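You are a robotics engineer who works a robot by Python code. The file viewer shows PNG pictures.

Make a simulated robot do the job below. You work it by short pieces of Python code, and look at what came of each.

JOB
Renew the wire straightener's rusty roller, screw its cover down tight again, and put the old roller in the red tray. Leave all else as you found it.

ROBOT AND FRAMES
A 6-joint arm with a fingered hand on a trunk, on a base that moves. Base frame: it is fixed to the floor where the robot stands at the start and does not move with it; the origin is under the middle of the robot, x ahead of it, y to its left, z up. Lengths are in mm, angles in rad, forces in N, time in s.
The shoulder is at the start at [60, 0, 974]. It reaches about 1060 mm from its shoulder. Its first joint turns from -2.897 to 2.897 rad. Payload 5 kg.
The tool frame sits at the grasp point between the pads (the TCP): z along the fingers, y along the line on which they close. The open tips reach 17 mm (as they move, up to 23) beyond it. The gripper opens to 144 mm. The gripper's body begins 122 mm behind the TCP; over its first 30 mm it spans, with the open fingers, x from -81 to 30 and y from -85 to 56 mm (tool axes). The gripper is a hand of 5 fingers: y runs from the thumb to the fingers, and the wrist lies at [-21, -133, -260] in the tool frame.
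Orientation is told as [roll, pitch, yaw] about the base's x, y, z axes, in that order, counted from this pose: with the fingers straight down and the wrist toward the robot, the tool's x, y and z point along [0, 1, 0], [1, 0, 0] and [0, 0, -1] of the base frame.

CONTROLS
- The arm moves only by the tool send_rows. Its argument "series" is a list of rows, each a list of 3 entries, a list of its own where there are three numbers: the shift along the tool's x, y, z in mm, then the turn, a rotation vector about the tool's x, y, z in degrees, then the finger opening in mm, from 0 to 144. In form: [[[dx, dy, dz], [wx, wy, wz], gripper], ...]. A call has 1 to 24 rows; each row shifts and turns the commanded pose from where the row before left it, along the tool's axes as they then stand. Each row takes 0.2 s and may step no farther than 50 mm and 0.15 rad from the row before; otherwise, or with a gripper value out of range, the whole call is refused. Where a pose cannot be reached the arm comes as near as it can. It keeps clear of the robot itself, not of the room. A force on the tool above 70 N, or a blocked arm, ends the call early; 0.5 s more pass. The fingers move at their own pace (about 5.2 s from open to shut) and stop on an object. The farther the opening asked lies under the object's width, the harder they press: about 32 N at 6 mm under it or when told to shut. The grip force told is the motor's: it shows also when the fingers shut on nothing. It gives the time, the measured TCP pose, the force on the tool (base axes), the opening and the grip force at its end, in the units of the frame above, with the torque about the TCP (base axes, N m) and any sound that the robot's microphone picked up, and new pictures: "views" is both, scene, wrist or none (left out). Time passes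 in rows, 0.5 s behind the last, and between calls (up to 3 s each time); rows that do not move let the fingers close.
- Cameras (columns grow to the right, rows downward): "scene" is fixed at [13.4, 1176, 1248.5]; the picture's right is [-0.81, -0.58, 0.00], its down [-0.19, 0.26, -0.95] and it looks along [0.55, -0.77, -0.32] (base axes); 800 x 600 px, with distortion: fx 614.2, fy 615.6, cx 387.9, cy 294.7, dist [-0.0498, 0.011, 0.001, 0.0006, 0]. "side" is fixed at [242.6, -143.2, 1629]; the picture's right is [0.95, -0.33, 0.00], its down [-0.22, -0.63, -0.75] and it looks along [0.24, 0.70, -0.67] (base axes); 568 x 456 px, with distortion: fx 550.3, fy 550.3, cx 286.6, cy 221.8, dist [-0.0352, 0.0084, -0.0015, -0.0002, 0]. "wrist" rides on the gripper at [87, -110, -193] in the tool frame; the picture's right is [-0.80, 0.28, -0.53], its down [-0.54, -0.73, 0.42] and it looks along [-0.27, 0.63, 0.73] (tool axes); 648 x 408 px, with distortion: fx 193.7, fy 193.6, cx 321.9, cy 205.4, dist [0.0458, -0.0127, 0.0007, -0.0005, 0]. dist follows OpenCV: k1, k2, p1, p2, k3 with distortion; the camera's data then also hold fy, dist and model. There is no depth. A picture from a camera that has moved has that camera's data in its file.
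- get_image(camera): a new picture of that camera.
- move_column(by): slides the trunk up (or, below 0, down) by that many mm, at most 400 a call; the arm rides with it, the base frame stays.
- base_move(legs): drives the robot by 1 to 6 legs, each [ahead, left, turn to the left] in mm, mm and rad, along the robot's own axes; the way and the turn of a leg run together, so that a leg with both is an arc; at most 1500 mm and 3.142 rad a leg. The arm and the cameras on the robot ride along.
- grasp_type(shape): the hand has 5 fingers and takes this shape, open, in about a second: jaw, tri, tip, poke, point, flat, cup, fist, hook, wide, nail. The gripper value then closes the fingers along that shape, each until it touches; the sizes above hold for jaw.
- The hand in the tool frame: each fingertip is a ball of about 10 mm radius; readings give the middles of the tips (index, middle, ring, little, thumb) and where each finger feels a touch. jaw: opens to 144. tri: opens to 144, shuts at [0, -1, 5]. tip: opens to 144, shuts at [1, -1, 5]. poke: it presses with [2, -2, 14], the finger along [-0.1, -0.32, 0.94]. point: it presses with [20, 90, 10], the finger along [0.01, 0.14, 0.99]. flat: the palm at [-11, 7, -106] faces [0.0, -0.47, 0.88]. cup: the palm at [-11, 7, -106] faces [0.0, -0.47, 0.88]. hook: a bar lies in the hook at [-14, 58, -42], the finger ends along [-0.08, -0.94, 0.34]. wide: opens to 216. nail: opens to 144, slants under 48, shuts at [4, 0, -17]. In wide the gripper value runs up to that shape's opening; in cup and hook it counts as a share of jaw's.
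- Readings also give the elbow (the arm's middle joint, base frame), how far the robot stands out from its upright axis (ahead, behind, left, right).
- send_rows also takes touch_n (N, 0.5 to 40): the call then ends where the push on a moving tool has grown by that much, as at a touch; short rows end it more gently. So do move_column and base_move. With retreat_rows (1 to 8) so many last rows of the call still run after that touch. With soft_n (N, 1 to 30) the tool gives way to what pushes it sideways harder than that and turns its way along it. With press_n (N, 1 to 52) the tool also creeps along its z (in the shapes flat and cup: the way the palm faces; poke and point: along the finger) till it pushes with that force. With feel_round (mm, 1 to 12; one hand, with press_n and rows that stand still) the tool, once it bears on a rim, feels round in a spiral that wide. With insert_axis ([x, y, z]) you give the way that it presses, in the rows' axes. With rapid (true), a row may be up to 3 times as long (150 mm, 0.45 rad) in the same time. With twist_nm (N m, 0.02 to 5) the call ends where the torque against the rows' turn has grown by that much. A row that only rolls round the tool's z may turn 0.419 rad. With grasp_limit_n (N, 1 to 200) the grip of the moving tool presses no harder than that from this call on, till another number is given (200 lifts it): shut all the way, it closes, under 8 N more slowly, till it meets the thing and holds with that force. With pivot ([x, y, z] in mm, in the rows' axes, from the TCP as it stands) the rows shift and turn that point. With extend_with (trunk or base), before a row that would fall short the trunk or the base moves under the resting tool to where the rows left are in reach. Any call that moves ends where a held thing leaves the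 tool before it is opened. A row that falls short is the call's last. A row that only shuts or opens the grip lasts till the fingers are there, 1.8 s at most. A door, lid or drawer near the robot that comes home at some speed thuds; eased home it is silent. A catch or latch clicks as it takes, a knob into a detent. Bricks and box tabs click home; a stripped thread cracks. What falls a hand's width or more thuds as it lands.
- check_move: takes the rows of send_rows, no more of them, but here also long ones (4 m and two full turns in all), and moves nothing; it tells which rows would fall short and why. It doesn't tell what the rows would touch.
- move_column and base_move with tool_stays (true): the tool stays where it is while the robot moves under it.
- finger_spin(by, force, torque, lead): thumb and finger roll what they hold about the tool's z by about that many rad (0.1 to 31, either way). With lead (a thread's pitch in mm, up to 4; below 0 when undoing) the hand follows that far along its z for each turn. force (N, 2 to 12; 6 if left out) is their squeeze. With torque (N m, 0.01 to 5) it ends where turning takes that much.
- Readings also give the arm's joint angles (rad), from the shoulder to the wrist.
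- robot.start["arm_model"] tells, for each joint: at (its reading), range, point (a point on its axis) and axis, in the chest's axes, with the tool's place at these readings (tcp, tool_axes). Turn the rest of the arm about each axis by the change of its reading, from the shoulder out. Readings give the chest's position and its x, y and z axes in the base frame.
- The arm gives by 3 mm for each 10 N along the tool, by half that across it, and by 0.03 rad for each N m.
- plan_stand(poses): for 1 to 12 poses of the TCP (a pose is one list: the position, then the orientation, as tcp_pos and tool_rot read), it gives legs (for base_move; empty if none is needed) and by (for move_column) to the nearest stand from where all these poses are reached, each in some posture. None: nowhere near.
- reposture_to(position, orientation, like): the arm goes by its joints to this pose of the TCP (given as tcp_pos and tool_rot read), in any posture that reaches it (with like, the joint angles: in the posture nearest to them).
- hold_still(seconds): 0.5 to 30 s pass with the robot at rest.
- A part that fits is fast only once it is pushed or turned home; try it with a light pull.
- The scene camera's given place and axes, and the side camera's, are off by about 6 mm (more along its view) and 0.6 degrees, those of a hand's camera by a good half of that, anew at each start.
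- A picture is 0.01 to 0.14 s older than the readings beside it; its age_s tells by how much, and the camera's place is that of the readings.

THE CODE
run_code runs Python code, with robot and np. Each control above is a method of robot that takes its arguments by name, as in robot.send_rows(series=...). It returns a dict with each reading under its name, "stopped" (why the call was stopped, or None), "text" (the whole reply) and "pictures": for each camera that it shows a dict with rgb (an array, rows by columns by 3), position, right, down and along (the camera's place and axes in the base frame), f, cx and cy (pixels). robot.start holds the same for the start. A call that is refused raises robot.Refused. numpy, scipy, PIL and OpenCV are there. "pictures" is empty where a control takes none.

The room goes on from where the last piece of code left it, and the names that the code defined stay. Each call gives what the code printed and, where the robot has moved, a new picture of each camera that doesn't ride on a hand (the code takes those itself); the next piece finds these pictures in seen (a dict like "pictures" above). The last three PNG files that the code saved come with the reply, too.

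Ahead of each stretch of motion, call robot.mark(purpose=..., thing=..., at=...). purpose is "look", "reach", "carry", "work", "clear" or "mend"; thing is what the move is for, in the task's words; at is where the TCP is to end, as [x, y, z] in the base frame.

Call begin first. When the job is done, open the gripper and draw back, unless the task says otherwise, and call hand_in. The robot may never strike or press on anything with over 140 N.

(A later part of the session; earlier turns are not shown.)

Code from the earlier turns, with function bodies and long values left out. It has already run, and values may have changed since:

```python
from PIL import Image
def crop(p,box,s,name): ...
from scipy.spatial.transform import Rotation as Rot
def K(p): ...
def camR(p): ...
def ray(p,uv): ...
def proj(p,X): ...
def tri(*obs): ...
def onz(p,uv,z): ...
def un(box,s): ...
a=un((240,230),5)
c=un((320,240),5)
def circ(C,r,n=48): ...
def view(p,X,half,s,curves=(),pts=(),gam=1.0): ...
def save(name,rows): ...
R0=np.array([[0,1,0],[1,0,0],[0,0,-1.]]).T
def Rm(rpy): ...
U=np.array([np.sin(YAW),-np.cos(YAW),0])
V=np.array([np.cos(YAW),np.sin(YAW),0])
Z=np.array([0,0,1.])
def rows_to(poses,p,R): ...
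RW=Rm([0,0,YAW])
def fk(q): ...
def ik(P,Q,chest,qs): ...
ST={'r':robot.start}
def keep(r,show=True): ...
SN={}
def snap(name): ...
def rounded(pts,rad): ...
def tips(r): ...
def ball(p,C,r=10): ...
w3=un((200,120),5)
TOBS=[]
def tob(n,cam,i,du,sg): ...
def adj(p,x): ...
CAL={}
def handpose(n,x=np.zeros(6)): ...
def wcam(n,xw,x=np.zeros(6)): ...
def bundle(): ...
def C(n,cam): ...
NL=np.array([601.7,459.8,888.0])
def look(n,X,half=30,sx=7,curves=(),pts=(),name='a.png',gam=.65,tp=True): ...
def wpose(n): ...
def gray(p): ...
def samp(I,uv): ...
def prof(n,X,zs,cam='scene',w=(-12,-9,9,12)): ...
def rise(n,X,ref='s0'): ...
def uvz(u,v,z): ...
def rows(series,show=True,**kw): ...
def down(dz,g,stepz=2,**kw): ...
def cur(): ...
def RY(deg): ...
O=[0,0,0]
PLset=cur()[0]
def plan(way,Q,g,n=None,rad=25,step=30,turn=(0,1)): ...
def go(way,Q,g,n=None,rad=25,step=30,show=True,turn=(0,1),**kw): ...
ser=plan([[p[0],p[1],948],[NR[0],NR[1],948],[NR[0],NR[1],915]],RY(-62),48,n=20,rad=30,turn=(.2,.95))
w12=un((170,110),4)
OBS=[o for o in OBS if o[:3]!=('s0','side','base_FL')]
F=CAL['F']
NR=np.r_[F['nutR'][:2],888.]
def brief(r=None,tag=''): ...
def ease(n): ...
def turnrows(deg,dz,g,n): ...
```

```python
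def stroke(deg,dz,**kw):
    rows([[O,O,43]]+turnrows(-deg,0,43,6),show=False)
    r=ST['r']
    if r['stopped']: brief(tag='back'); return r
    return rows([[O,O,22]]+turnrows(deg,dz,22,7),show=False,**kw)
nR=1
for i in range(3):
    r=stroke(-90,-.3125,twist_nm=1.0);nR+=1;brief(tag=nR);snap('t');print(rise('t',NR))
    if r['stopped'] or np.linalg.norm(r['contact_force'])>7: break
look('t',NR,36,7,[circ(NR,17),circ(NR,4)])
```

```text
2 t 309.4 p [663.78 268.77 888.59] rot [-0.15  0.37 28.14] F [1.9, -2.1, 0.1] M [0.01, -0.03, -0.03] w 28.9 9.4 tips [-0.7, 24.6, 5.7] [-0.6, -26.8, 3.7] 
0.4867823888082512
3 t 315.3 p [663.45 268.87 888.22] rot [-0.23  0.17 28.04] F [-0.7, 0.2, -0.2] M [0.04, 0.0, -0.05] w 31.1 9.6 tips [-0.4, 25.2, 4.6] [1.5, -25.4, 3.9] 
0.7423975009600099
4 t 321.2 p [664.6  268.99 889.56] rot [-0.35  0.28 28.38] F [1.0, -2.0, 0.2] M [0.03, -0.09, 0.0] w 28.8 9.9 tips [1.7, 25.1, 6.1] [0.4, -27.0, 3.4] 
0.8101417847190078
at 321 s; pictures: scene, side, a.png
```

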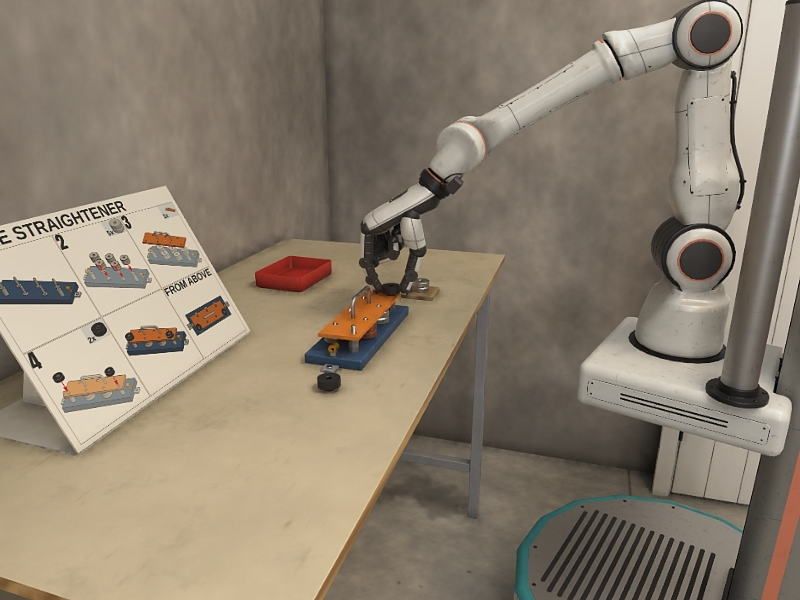

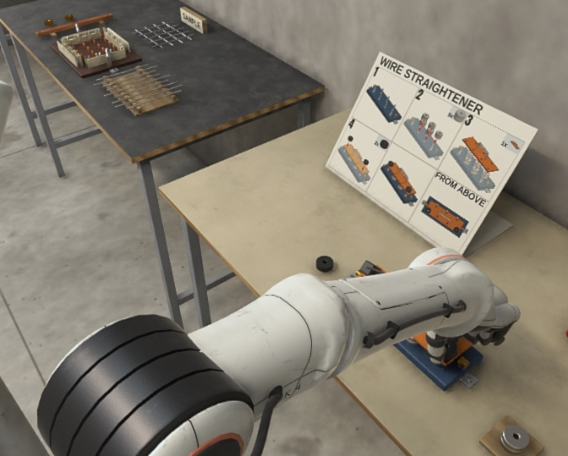

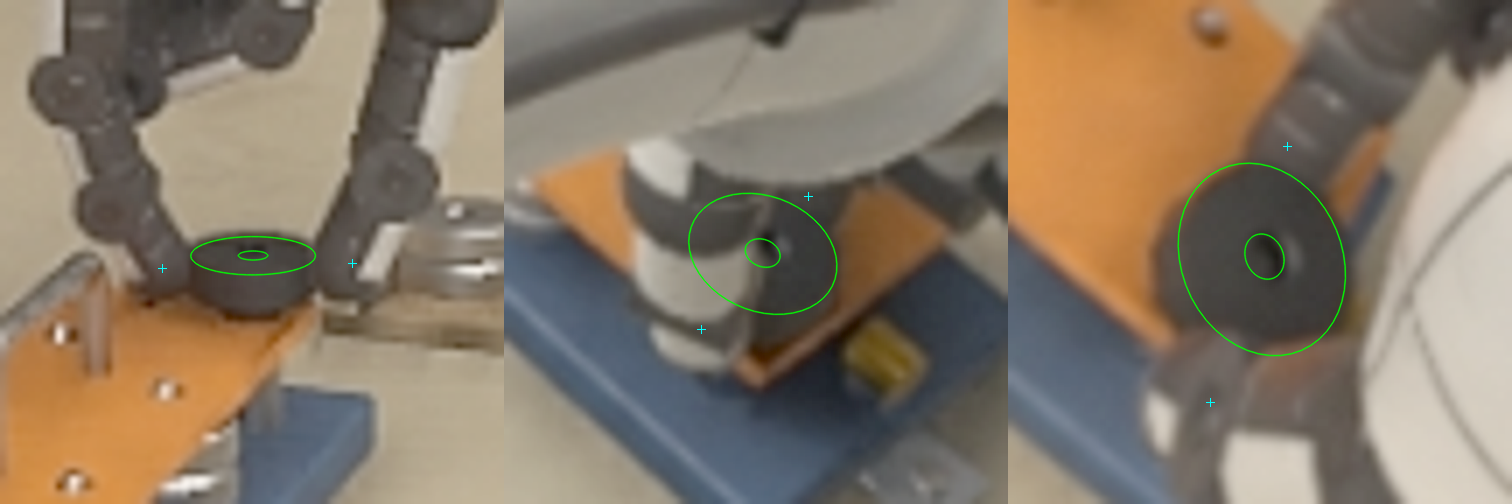

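```python
def backrows(deg,P,yaw_end,g=43,n=6):
    ser=turnrows(deg-np.sign(deg)*6,0,g,n-1);p,R=cur()
    R1=R@Rot.from_rotvec([0,0,deg-np.sign(deg)*6],degrees=True).as_matrix()
    e=np.array([P[0]-p[0],P[1]-p[1],0 if len(P)<3 else P[2]-p[2]]);tilt=np.degrees(np.arccos(-R[2,2]))
    if tilt>.5 or np.linalg.norm(e)>1.5: ser+=rows_to([(p+.6*e,RY(yaw_end),g)],p,R1)
    else: ser+=[[O,[0,0,float(np.sign(deg)*6)],g]]
    return ser
def stroke(deg,dz,P,yaw0,**kw):
    r=rows([[O,O,43]]+backrows(-deg,P,yaw0),show=False)
    if r['stopped']: brief(tag='back'); return r
    return rows([[O,O,22]]+turnrows(deg,dz,22,7),show=False,**kw)
while nR<16:
    r=stroke(-90,-.3125,[664.0,269.0],-62,twist_nm=1.0);nR+=1;brief(tag=nR);snap('t');print(rise('t',NR))
    if r['stopped'] or np.linalg.norm(r['contact_force'])>7: break
look('t',NR,36,7,[circ(NR,17),circ(NR,4)])
```

```text
5 t 327.5 p [664.07 269.43 888.98] rot [-0.15  0.09 28.15] F [-1.8, -3.0, 0.8] M [0.02, 0.02, -0.05] w 31.3 10.1 tips [0.2, 25.4, 4.3] [-0.5, -26.2, 4.0] 
1.4634017470231129
6 t 333.5 p [663.72 269.31 889.21] rot [-0.24  0.32 28.  ] F [1.7, -1.8, 0.5] M [0.01, -0.05, -0.03] w 30.7 9.7 tips [-0.4, 25.0, 5.7] [-0.1, -25.7, 4.4] 
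1.9078251233214587
7 t 339.5 p [663.25 269.24 889.81] rot [-0.07  0.14 27.87] F [-2.0, -2.8, -0.5] M [-0.05, 0.01, -0.02] w 33.2 9.3 tips [0.0, 25.4, 5.1] [0.0, -25.9, 4.2] 
2.166544847378077
8 t 345.2 p [664.12 269.03 889.26] rot [-0.28 -0.06 28.03] F [-1.9, -2.8, 0.7] M [0.0, -0.02, -0.04] w 33.6 10.2 tips [-0.1, 25.8, 4.9] [-0.3, -26.5, 3.7] 
2.262808593756972
9 t 351.1 p [663.25 269.   890.37] rot [-0.22 -0.01 28.17] F [0.2, -1.0, -0.9] M [-0.03, 0.01, -0.04] w 33.5 9.5 tips [0.1, 26.2, 5.0] [-0.1, -25.8, 3.8] 
2.4634580440322225
10 t 356.7 p [664.26 268.84 890.58] rot [-0.23  0.2  27.83] F [1.3, -1.7, 0.1] M [0.0, -0.03, -0.03] w 33.2 10.5 tips [0.4, 24.8, 4.8] [-0.6, -26.2, 3.8] 
2.57365429607853
11 t 362.5 p [665.27 269.44 890.47] rot [-0.37 -0.12 28.2 ] F [1.7, -2.5, -0.1] M [-0.02, -0.01, 0.0] w 28.8 10.0 tips [0.1, 24.6, 6.2] [0.4, -26.6, 4.0] 
3.447629874889458
12 t 368.4 p [663.8  270.12 890.34] rot [-0.2   0.32 28.1 ] F [2.1, -1.9, -0.5] M [0.01, 0.0, -0.05] w 29.5 9.5 tips [-0.5, 25.1, 5.6] [0.3, -26.0, 4.2] 
3.88430854624346
13 t 374.3 p [662.78 269.73 891.31] rot [-0.23  0.29 28.18] F [-0.8, -1.7, 0.4] M [0.01, -0.06, -0.05] w 33.6 9.8 tips [-0.5, 25.7, 4.7] [1.4, -26.4, 3.0] 
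4.0367567824331445
14 t 380.1 p [664.95 269.41 891.38] rot [-0.52  0.17 28.24] F [2.0, -0.8, -0.1] M [0.0, -0.01, -0.05] w 31.0 10.3 tips [0.2, 24.9, 5.5] [-0.1, -25.9, 4.1] 
4.197768002975749
15 t 385.8 p [663.89 268.64 892.26] rot [ 0.48  0.12 28.12] F [2.4, -2.2, -0.9] M [-0.02, 0.03, -0.03] w 33.9 10.0 tips [0.7, 26.1, 4.8] [0.9, -25.9, 3.9] 
4.302243364994183
16 t 391.7 p [663.52 269.   892.71] rot [ 0.23 -0.12 27.77] F [0.2, -0.8, -0.2] M [-0.02, -0.02, -0.02] w 29.1 9.7 tips [-0.5, 24.7, 6.5] [-0.1, -26.5, 3.9] 
4.474238123974487
at 392 s; pictures: scene, side, a.png
```

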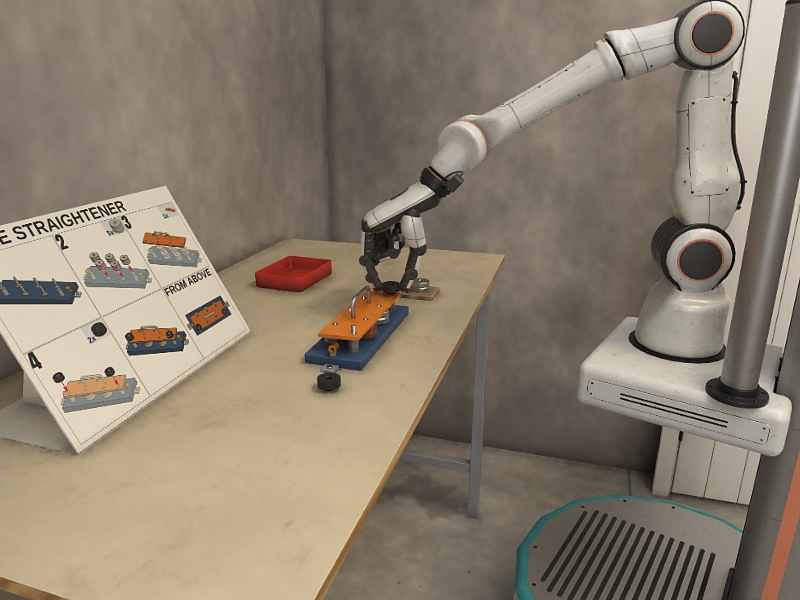

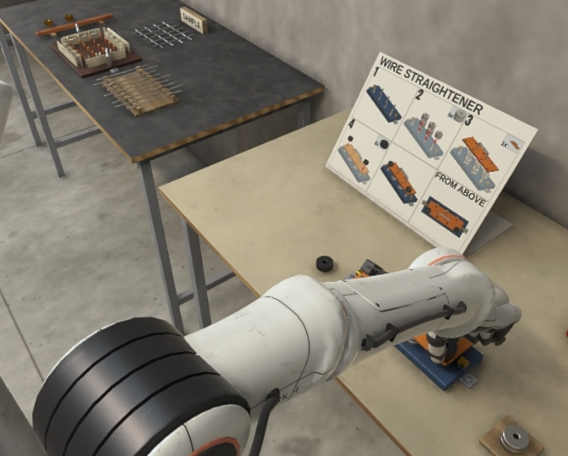

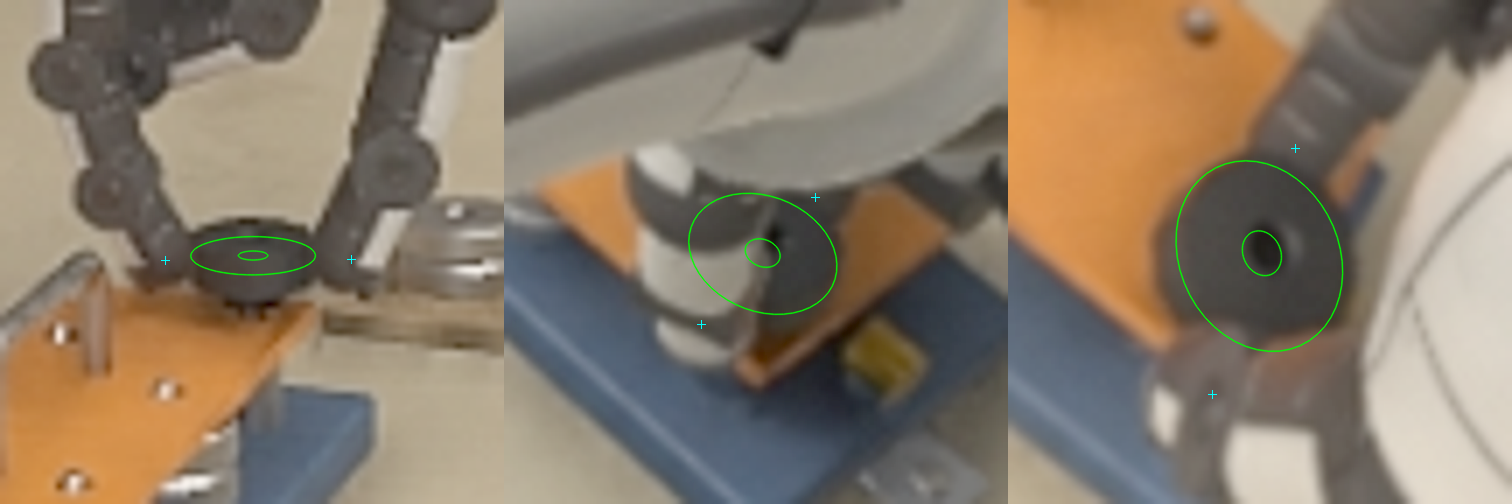

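```python
r=stroke(-90,-.31,[664.0,269.0],-62,twist_nm=1.0);nR+=1;brief(tag=nR);snap('t');print(rise('t',NR))
rows([[O,O,43]]+backrows(90,[664,269],-62),show=False)
rows([[O,O,22]]+turnrows(-79.6,-.5,22,7),show=False,twist_nm=1.0);nR+=1;brief(tag=nR);snap('s14');print(rise('s14',NR))
down(-6,22,1,touch_n=3,show=False);brief();snap('s15');print(rise('s15',NR))
look('s15',NR,36,7,[circ(NR,17),circ(NR,4)])
```

```text
17 t 397.8 p [662.57 268.86 893.08] rot [ 0.43 -0.07 27.74] F [0.0, -0.4, 0.0] M [0.01, -0.01, 0.02] w 29.9 10.4 tips [0.4, 25.4, 6.3] [-0.2, -26.5, 4.2] 
5.644683733123202
18 t 403.7 p [662.77 269.52 894.04] rot [ 0.29  0.02 17.69] F [0.3, -1.2, -0.2] M [0.02, 0.0, -0.02] w 28.6 10.4 tips [-0.5, 24.8, 6.5] [-0.8, -25.3, 3.6] 
4.745805426813604
 t 405.2 p [662.3  269.34 898.47] rot [ 0.43 -0.07 17.38] F [0.4, 0.0, 0.4] M [0.0, -0.03, 0.0] w 28.6 10.1 tips [-0.5, 24.8, 6.5] [-0.8, -25.3, 3.6] 
11.453177827025002
at 405 s; pictures: scene, side, a.png
```

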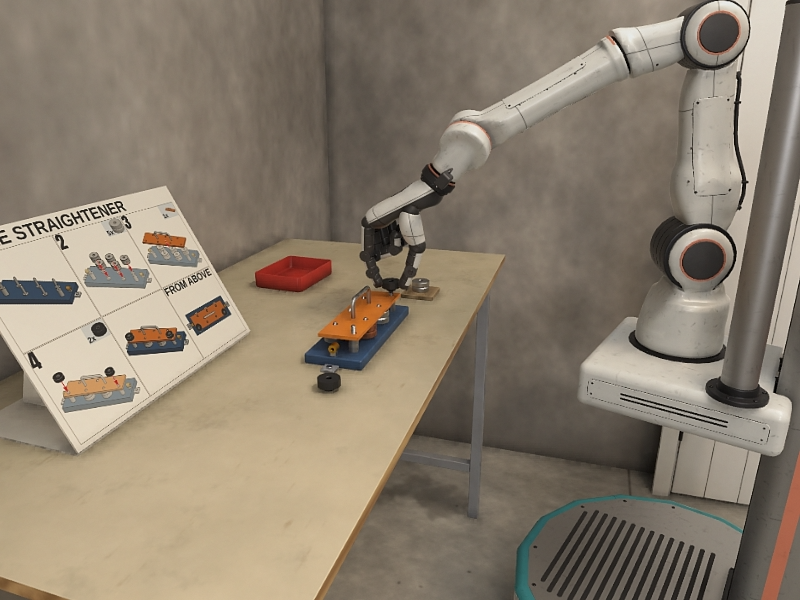

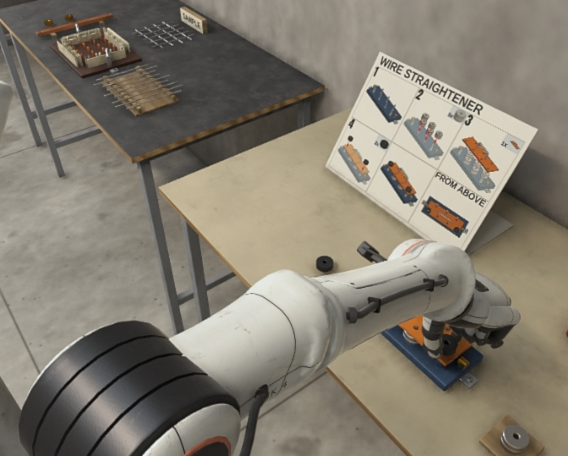

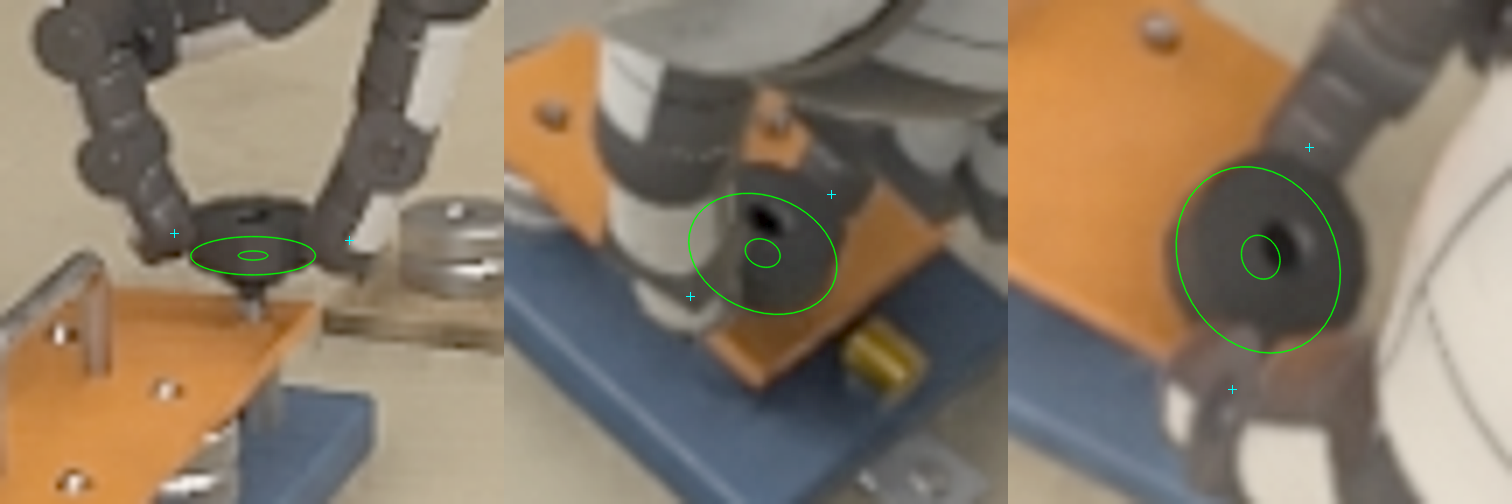

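```python
PR=uvz(28,790,840)
robot.mark(purpose='carry',thing="wire straightener's right cover nut",at=PR.tolist())
p,_=cur()
go([p+[0,0,28],PR+[0,0,86],PR+[0,0,7]],RW,22,n=14,rad=16,show=False);brief(); snap('s16')
down(12,22,1.5,touch_n=2,show=False);brief();snap('s17')
look('s17',PR,36,7)
```

```text
t 408.4 p [763.1  213.33 848.05] rot [ 0.1   0.25 17.45] F [-0.3, -0.6, -0.1] M [0.01, 0.01, 0.0] w 28.6 10.1 tips [-0.5, 24.8, 6.5] [-0.8, -25.3, 3.6] 
 t 410.5 p [762.85 212.18 838.26] rot [ 0.05  0.2  17.45] F [-0.2, 0.0, 0.9] M [0.0, -0.02, -0.05] w 28.6 10.0 tips [-0.5, 24.8, 6.5] [0.8, -26.0, 4.4] stopped in row 8: the force on the tool changed by as much as was asked; the commanded pose now lies on the row's line, as far along as the tool got
at 410 s; pictures: scene, side, a.png
```

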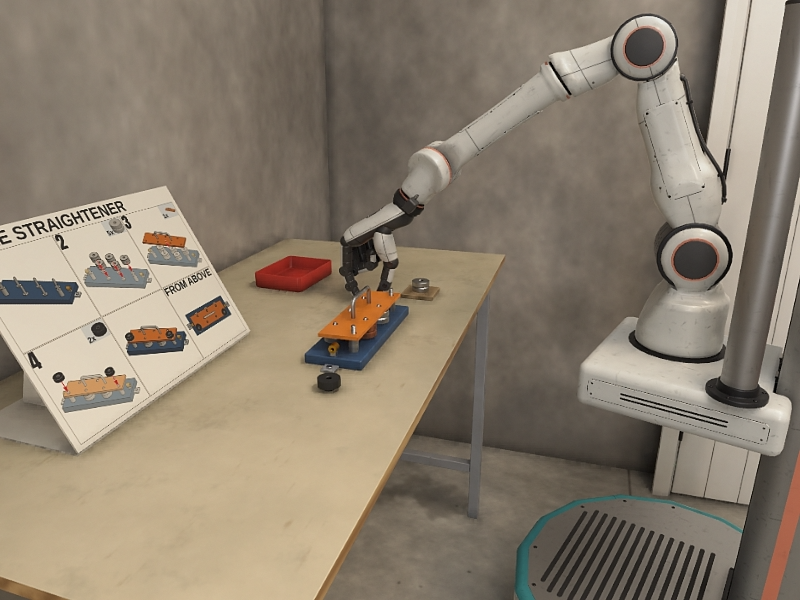

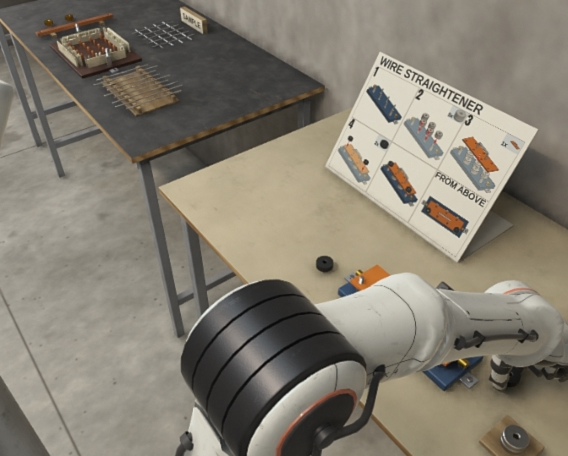

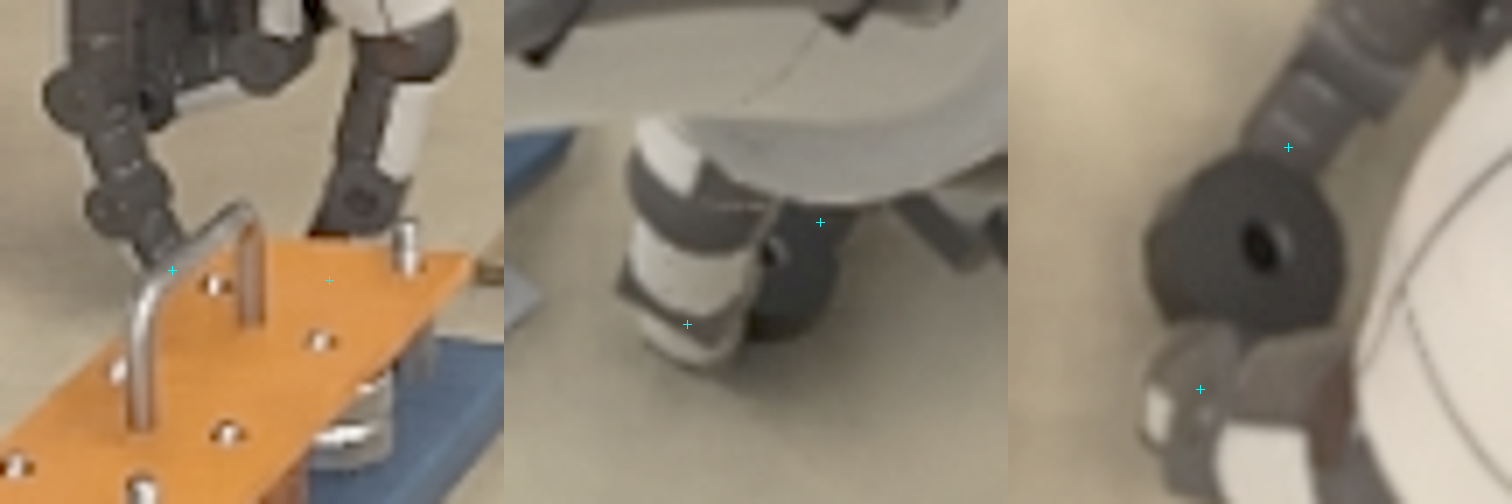

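```python
PRset=cur()[0]
robot.mark(purpose='clear',thing="wire straightener's right cover nut",at=[745,240,945])
rows([[O,O,48]],show=False); snap('s18')
go([PRset+[0,0,70],[745,240,945]],RW,48,n=7,rad=30,show=False);brief();snap('s19')
HC=uvz(-156,737.5,904)
robot.mark(purpose='reach',thing="wire straightener's cover",at=HC.tolist())
keep(robot.grasp_type(shape='tri'))
hl=[np.array([HC-U*39-Z*34.5,HC-U*39,HC+U*39,HC+U*39-Z*34.5])]
save('a.png',[[view(C(n,cam),HC-Z*10,h,s_,hl) for n,cam,h,s_ in [('s0','scene',25,10),('s0','side',25,10),('s12','wrist',125,2)]]])
save('b.png',[[view(C(n,'wrist'),X,25,10,[circ(X,17),circ(X,4)],gam=.6) for n,X in [('s11',PLset),('s18',PRset),('s19',PRset)]]])
```

```text
t 413.8 p [744.28 239.19 946.95] rot [-0.11 -0.16 17.67] F [0.3, -0.5, -0.4] M [-0.05, 0.0, 0.03] w 51.2 0.0 tips [0.4, 35.6, 4.8] [0.0, -34.9, 4.4] 
clock: 414.7
tcp_pos: [743.6, 240.1, 946.6]
tool_rot: [0.0, -0.001, 0.311]
contact_force: [-0.2, 0.1, 0.3]
moment: [-0.02, 0.01, 0.03]
grip_width: 131.9
grip_force: 0.0
shape: tri
fingertips: [[10.8, 79.6, 4.4], [-12.4, 71.8, 6.1], [-34.6, -10.2, -77.9], [-51.5, -12.3, -87.4], [0.5, -81.6, 2.8]]
joint angles: [-0.349, 0.077, 0.0, 1.876, -0.204, 0.63, -0.093]
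chest position: [130.3, 22.0, 973.6]
at 415 s; pictures: scene, side, a.png, b.png
```

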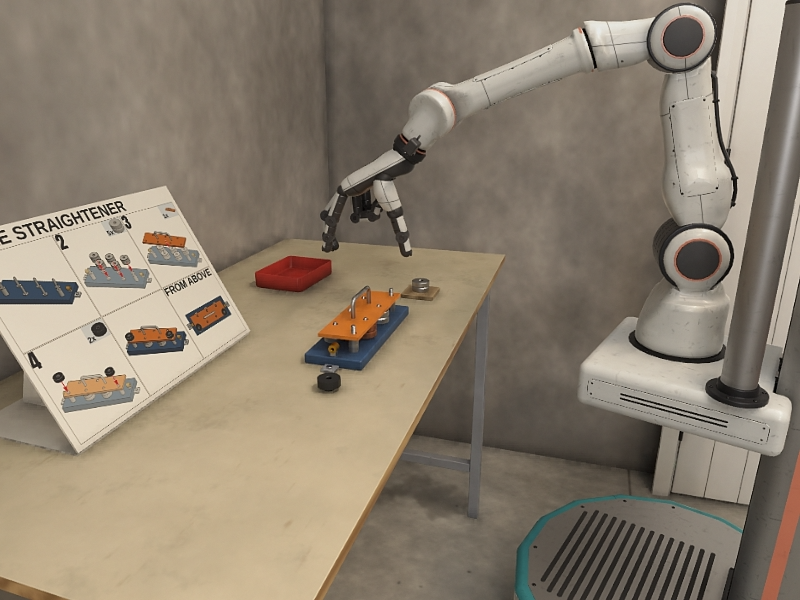

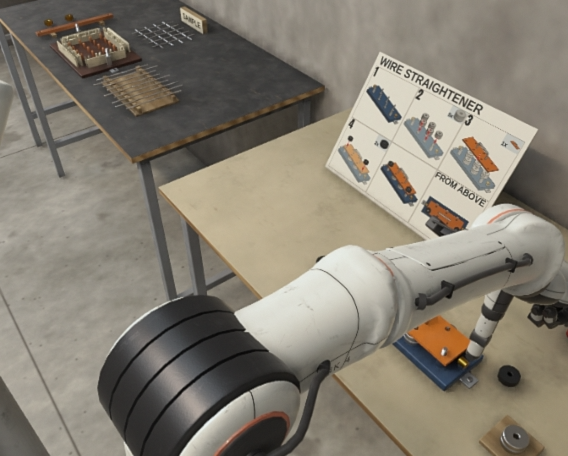

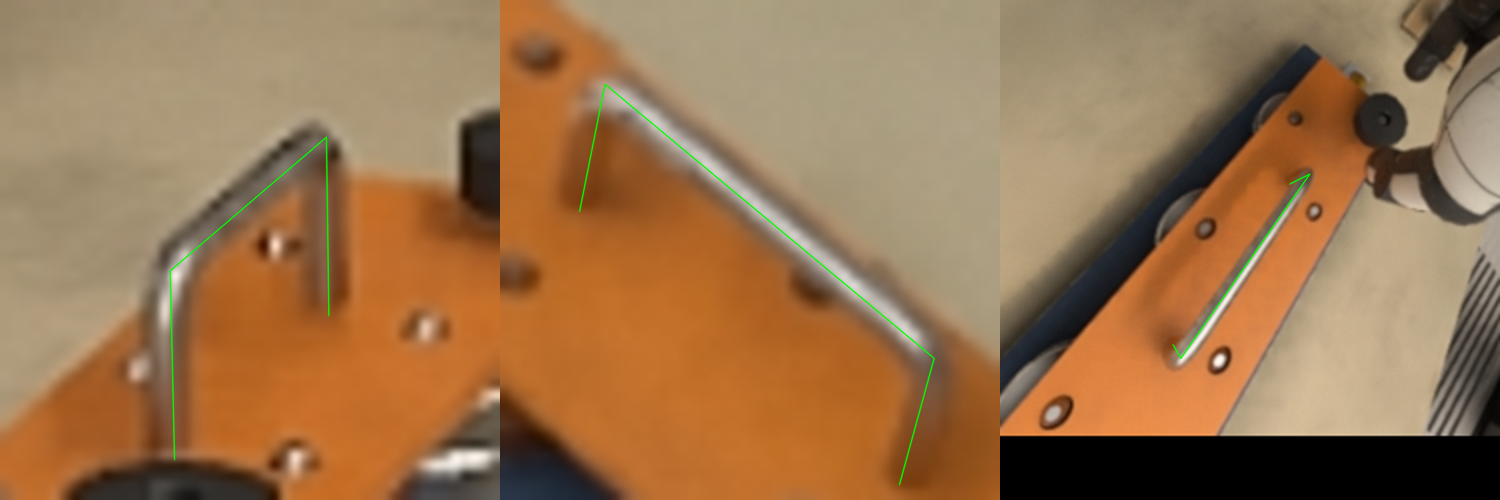

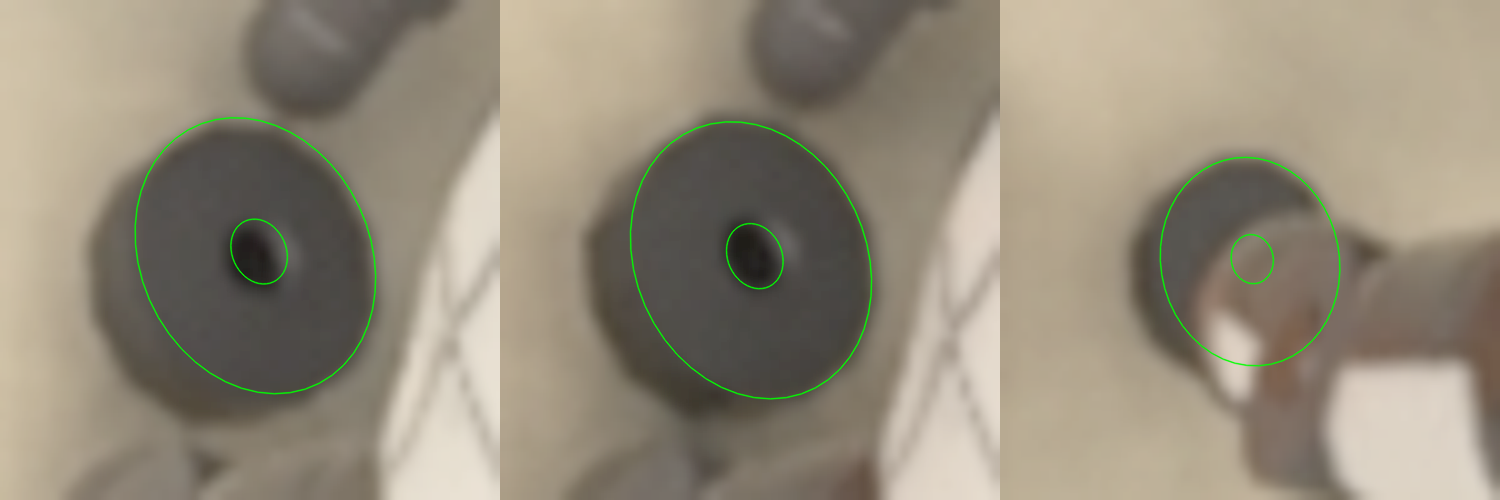

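```python
GC=uvz(-156,737.8,908.8)
go([GC+[0,0,38],GC],RW,30,n=16,rad=25,show=False);brief();snap('s20');print(ST['r']['fingertips'])
look('s20',HC,36,7,hl)
```

```text
t 418.6 p [656.28 372.56 907.67] rot [-0.   -0.07 17.73] F [0.8, 0.5, -0.6] M [-0.02, 0.02, -0.03] w 31.3 0.1 tips [11.9, 25.8, 4.9] [-0.5, -25.7, 4.3] 
[[11.9, 25.8, 4.9], [-13.1, 24.8, 5.0], [-35.9, -10.5, -79.4], [-52.1, -12.8, -87.1], [-0.5, -25.7, 4.3]]
at 419 s; pictures: scene, side, a.png
```

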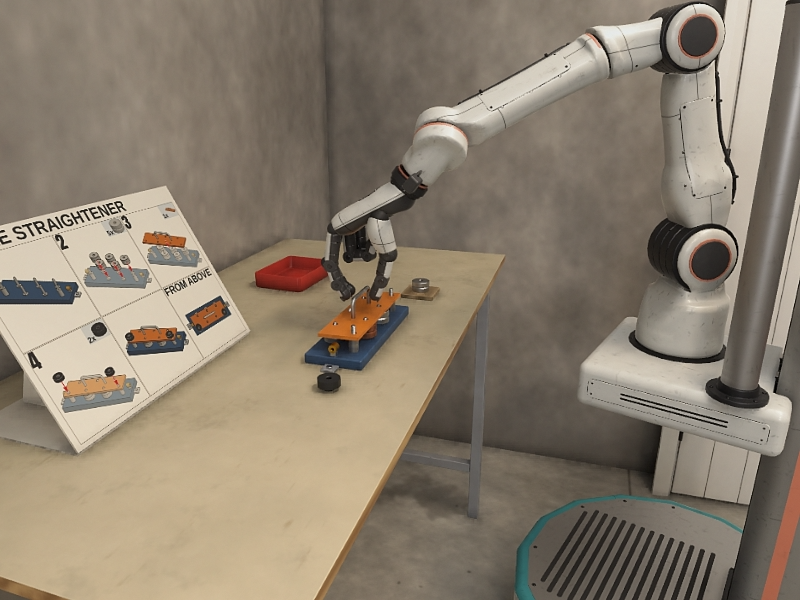

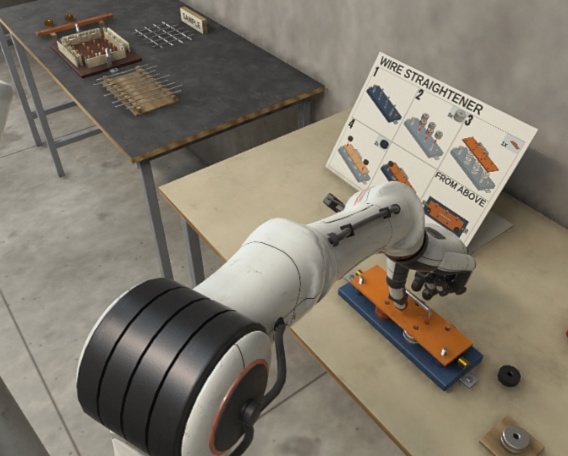

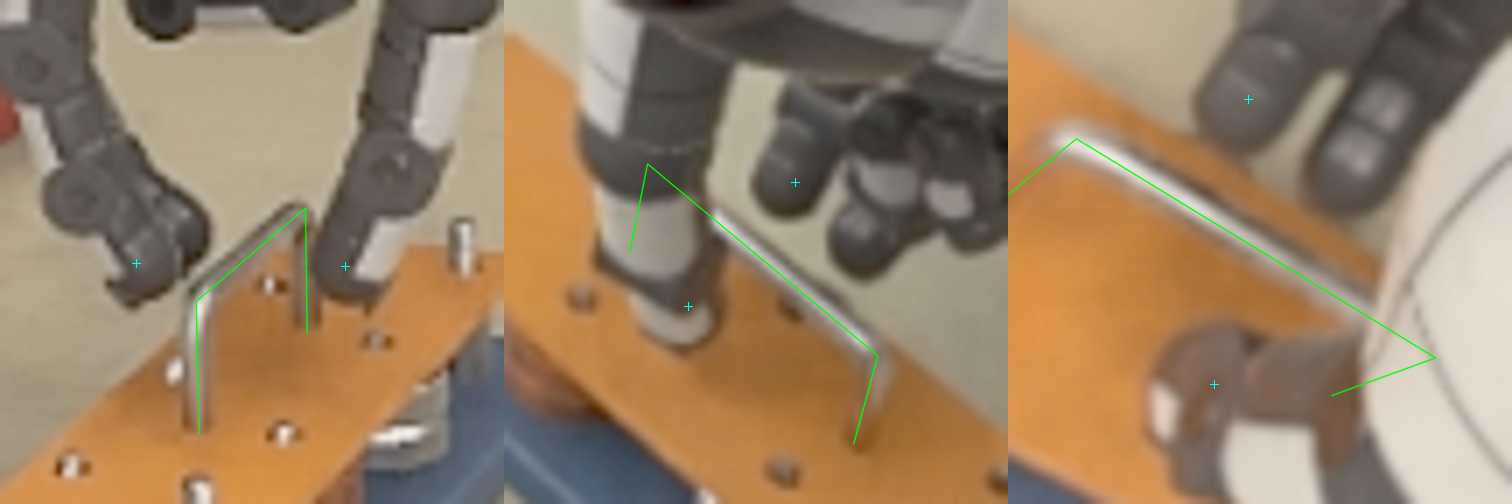

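```python
rows([[O,O,0]]*3,grasp_limit_n=22,show=False);brief();print(ST['r']['fingertips'],ST['r'].get('touch'));snap('s21');GC0=cur()
look('s21',HC,36,7,hl)
```

```text
t 421.1 p [656.91 372.89 907.26] rot [ 0.01 -0.16 17.73] F [0.94, 0.4, 0.23] M [0.05, -0.05, -0.01] w 4.5 22.4 tips [12.0, 11.4, 6.0] [1.1, -12.2, 2.7] 
[[12.0, 11.4, 6.0], [-12.0, 11.5, 4.9], [-34.6, -8.6, -89.0], [-52.7, -8.8, -96.9], [1.1, -12.2, 2.7]] [[12.1, 3.7, 5.5], [-12.0, 2.9, 5.4], None, None, [0.7, -4.0, 3.8]]
at 421 s; pictures: scene, side, a.png
```

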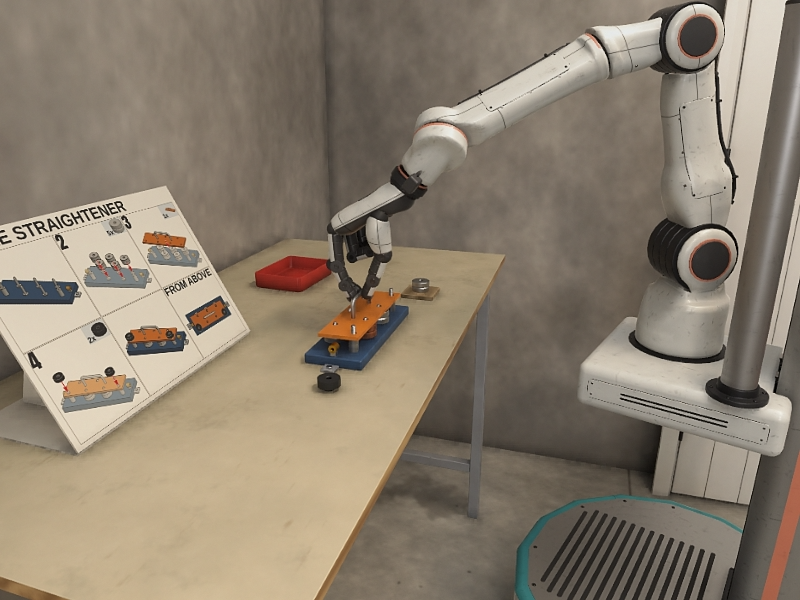

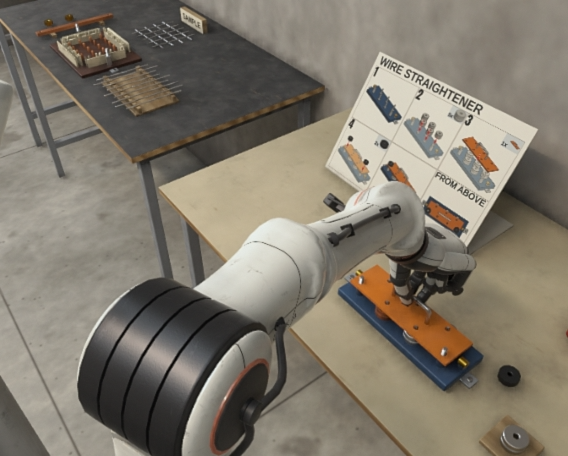

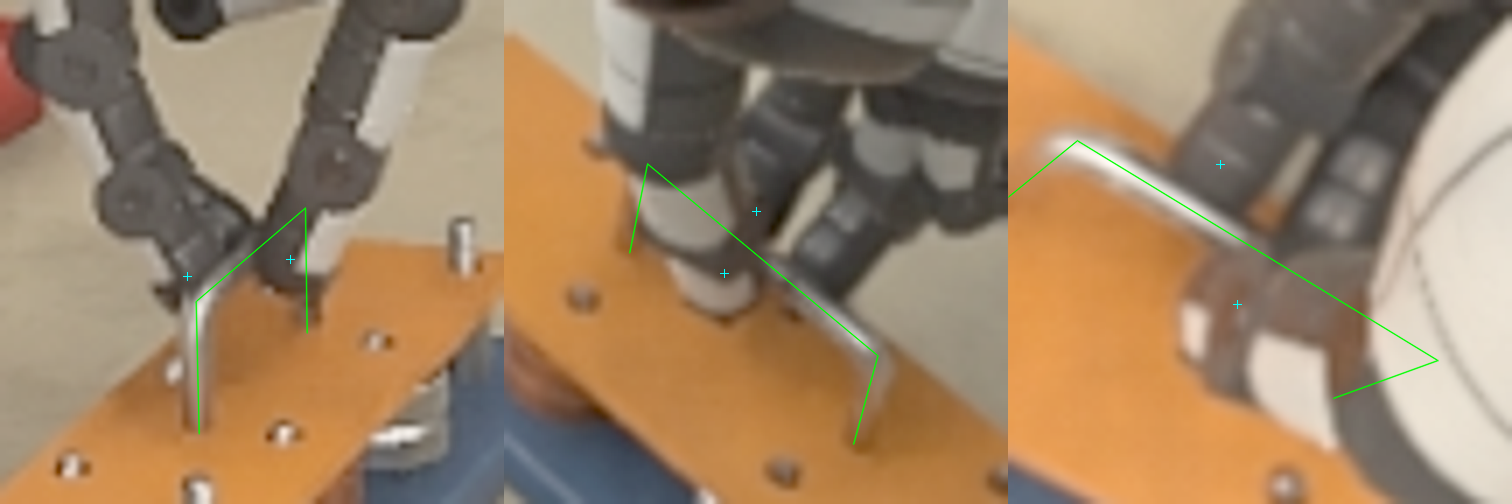

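```python
PC=uvz(-156,845,862)
robot.mark(purpose='carry',thing="wire straightener's cover",at=PC.tolist())
down(-30,0,3,touch_n=12,show=False);brief();print(ST['r']['fingertips'],ST['r'].get('touch'));snap('s22')
save('a.png',[[view(C(n,'scene'),HC-Z*30,60,6) for n in ('s21','s22')]])
save('b.png',[[np.array(Image.fromarray(SN[n]['wrist']['rgb']).crop((170,130,410,370)).resize((720,720),Image.BICUBIC)) for n in ('s21','s22')]])
```

```text
t 423.6 p [656.35 371.41 938.94] rot [-0.03 -0.11 17.71] F [-0.4, 0.4, -7.9] M [0.04, -0.03, 0.01] w 3.7 21.7 tips [12.9, 10.2, 5.6] [-0.6, -12.8, 4.3] 
[[12.9, 10.2, 5.6], [-12.0, 11.5, 4.9], [-36.0, -6.3, -92.9], [-53.1, -7.8, -99.7], [-0.6, -12.8, 4.3]] [[13.8, 3.1, 5.3], [-11.7, 3.2, 4.9], None, None, [0.7, -5.5, 4.4]]
at 424 s; pictures: scene, side, a.png, b.png
```

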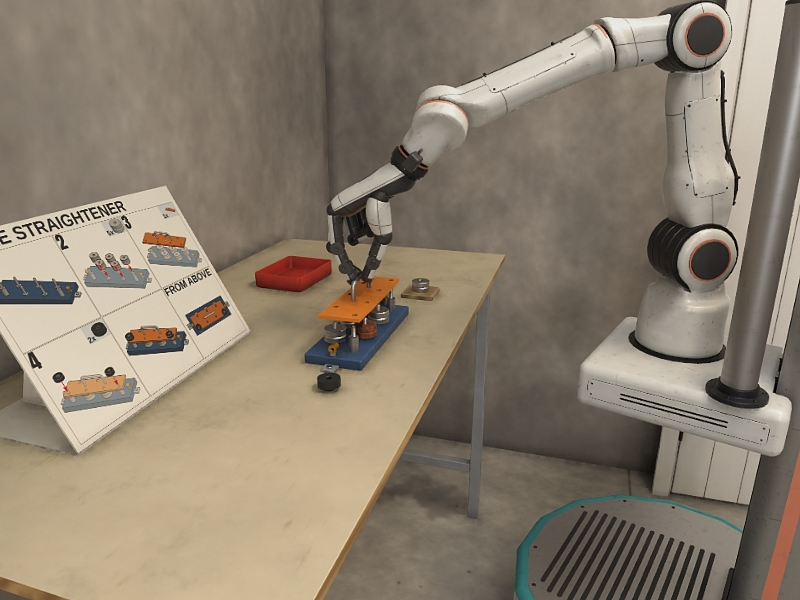

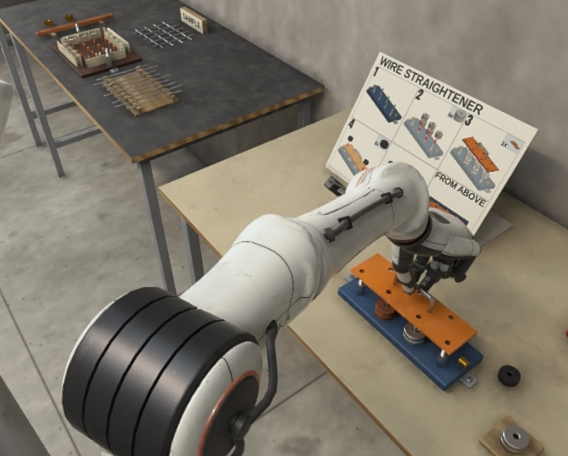

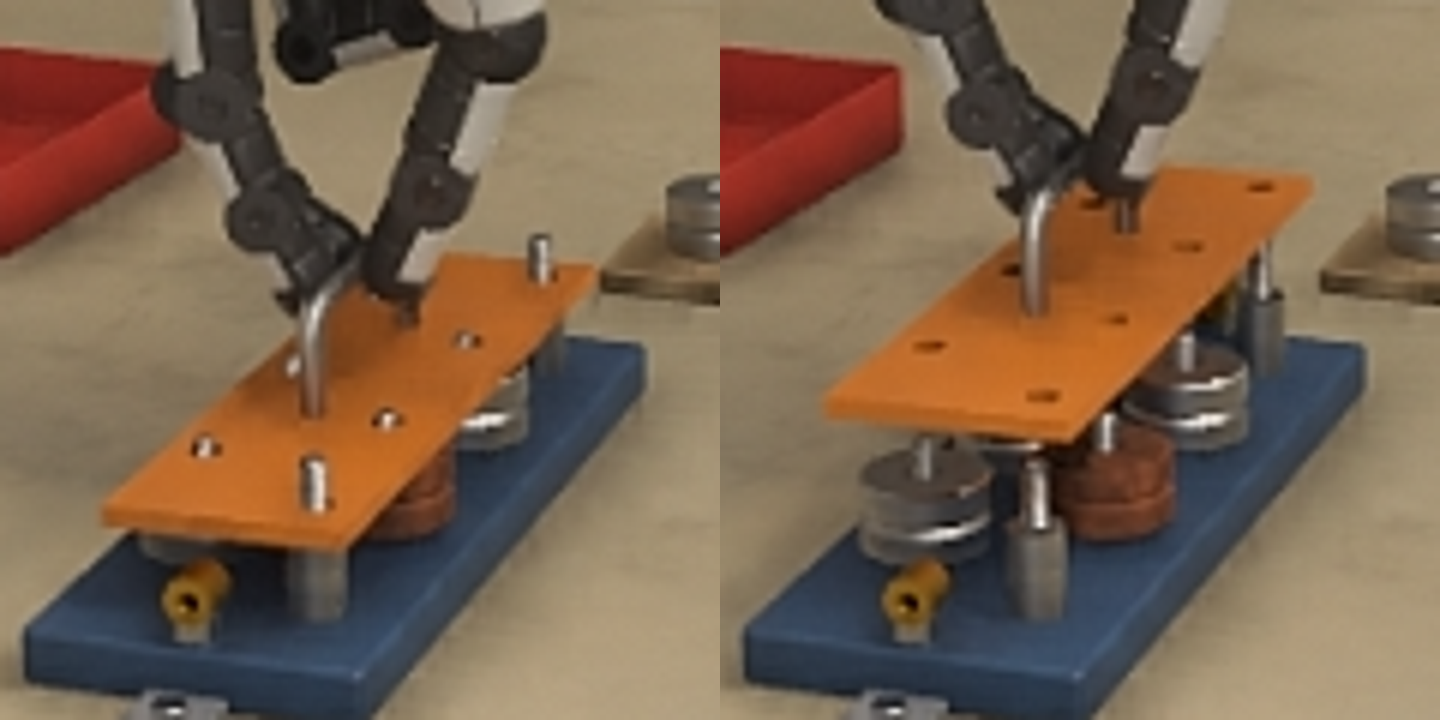

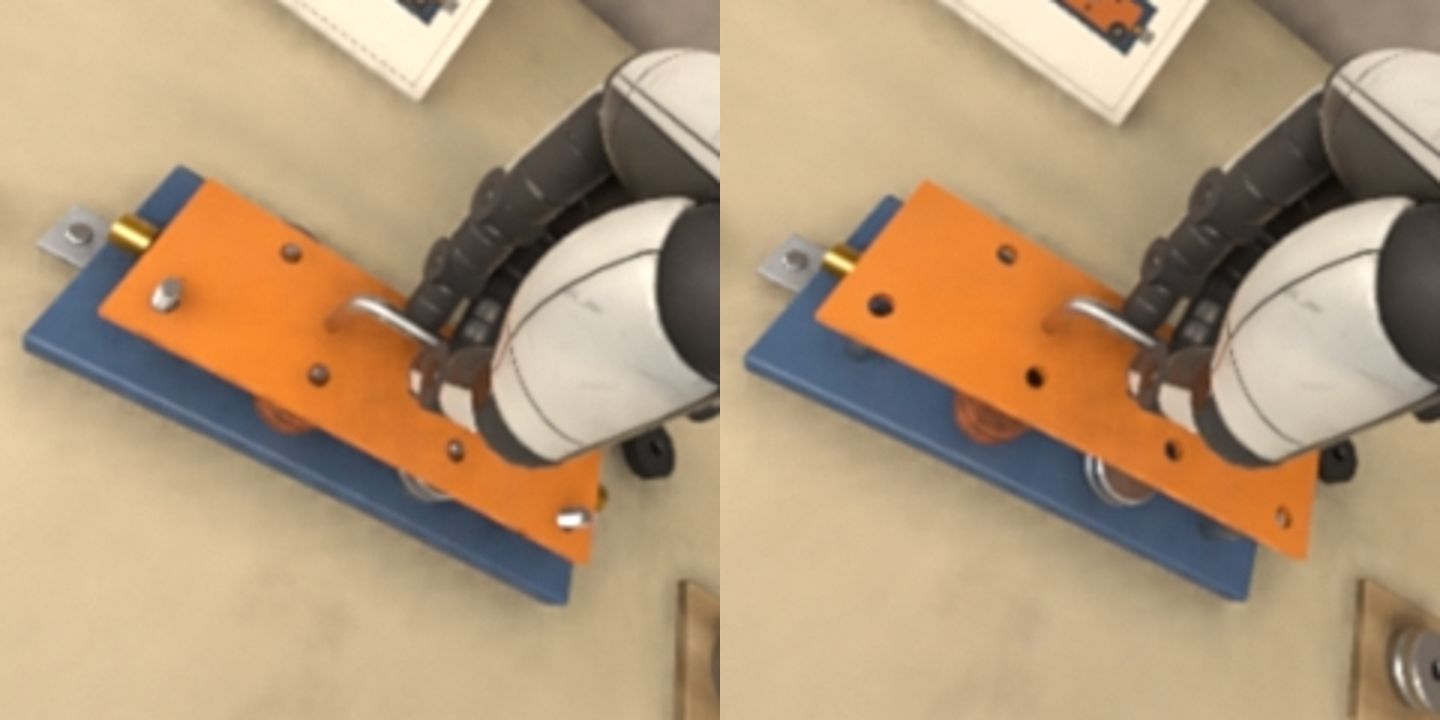

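```python
PC=uvz(-156,845,866)
robot.mark(purpose='carry',thing="wire straightener's cover",at=PC.tolist())
p,_=cur()
go([p+[0,0,8]+V*15,PC+[0,0,80],PC+[0,0,9]],RW,0,n=14,rad=25,show=False);brief(); snap('s23')
down(15,0,1.5,touch_n=7,show=False);brief();snap('s24')
save('a.png',[[view(C(n,'scene'),PC-Z*30,60,6) for n in ('s23','s24')]])
save('b.png',[[np.array(Image.fromarray(SN[n]['wrist']['rgb']).crop((170,130,410,370)).resize((720,720),Image.BICUBIC)) for n in ('s23','s24')]])
```

```text
t 427.3 p [758.15 404.3  874.75] rot [-0.02  0.01 17.65] F [-1.0, -0.3, -8.1] M [0.01, -0.02, -0.02] w 3.2 21.6 tips [12.9, 10.2, 5.6] [-0.6, -12.8, 4.3] 
 t 429.8 p [758.58 405.16 866.03] rot [ 0.03 -0.07 17.79] F [-1.2, -1.1, -5.3] M [-0.01, -0.01, 0.02] w 3.2 21.9 tips [12.9, 10.2, 5.6] [0.1, -13.0, 4.2] stopped in row 10: the force on the tool changed by as much as was asked; the commanded pose now lies on the row's line, as far along as the tool got
at 430 s; pictures: scene, side, a.png, b.png
```

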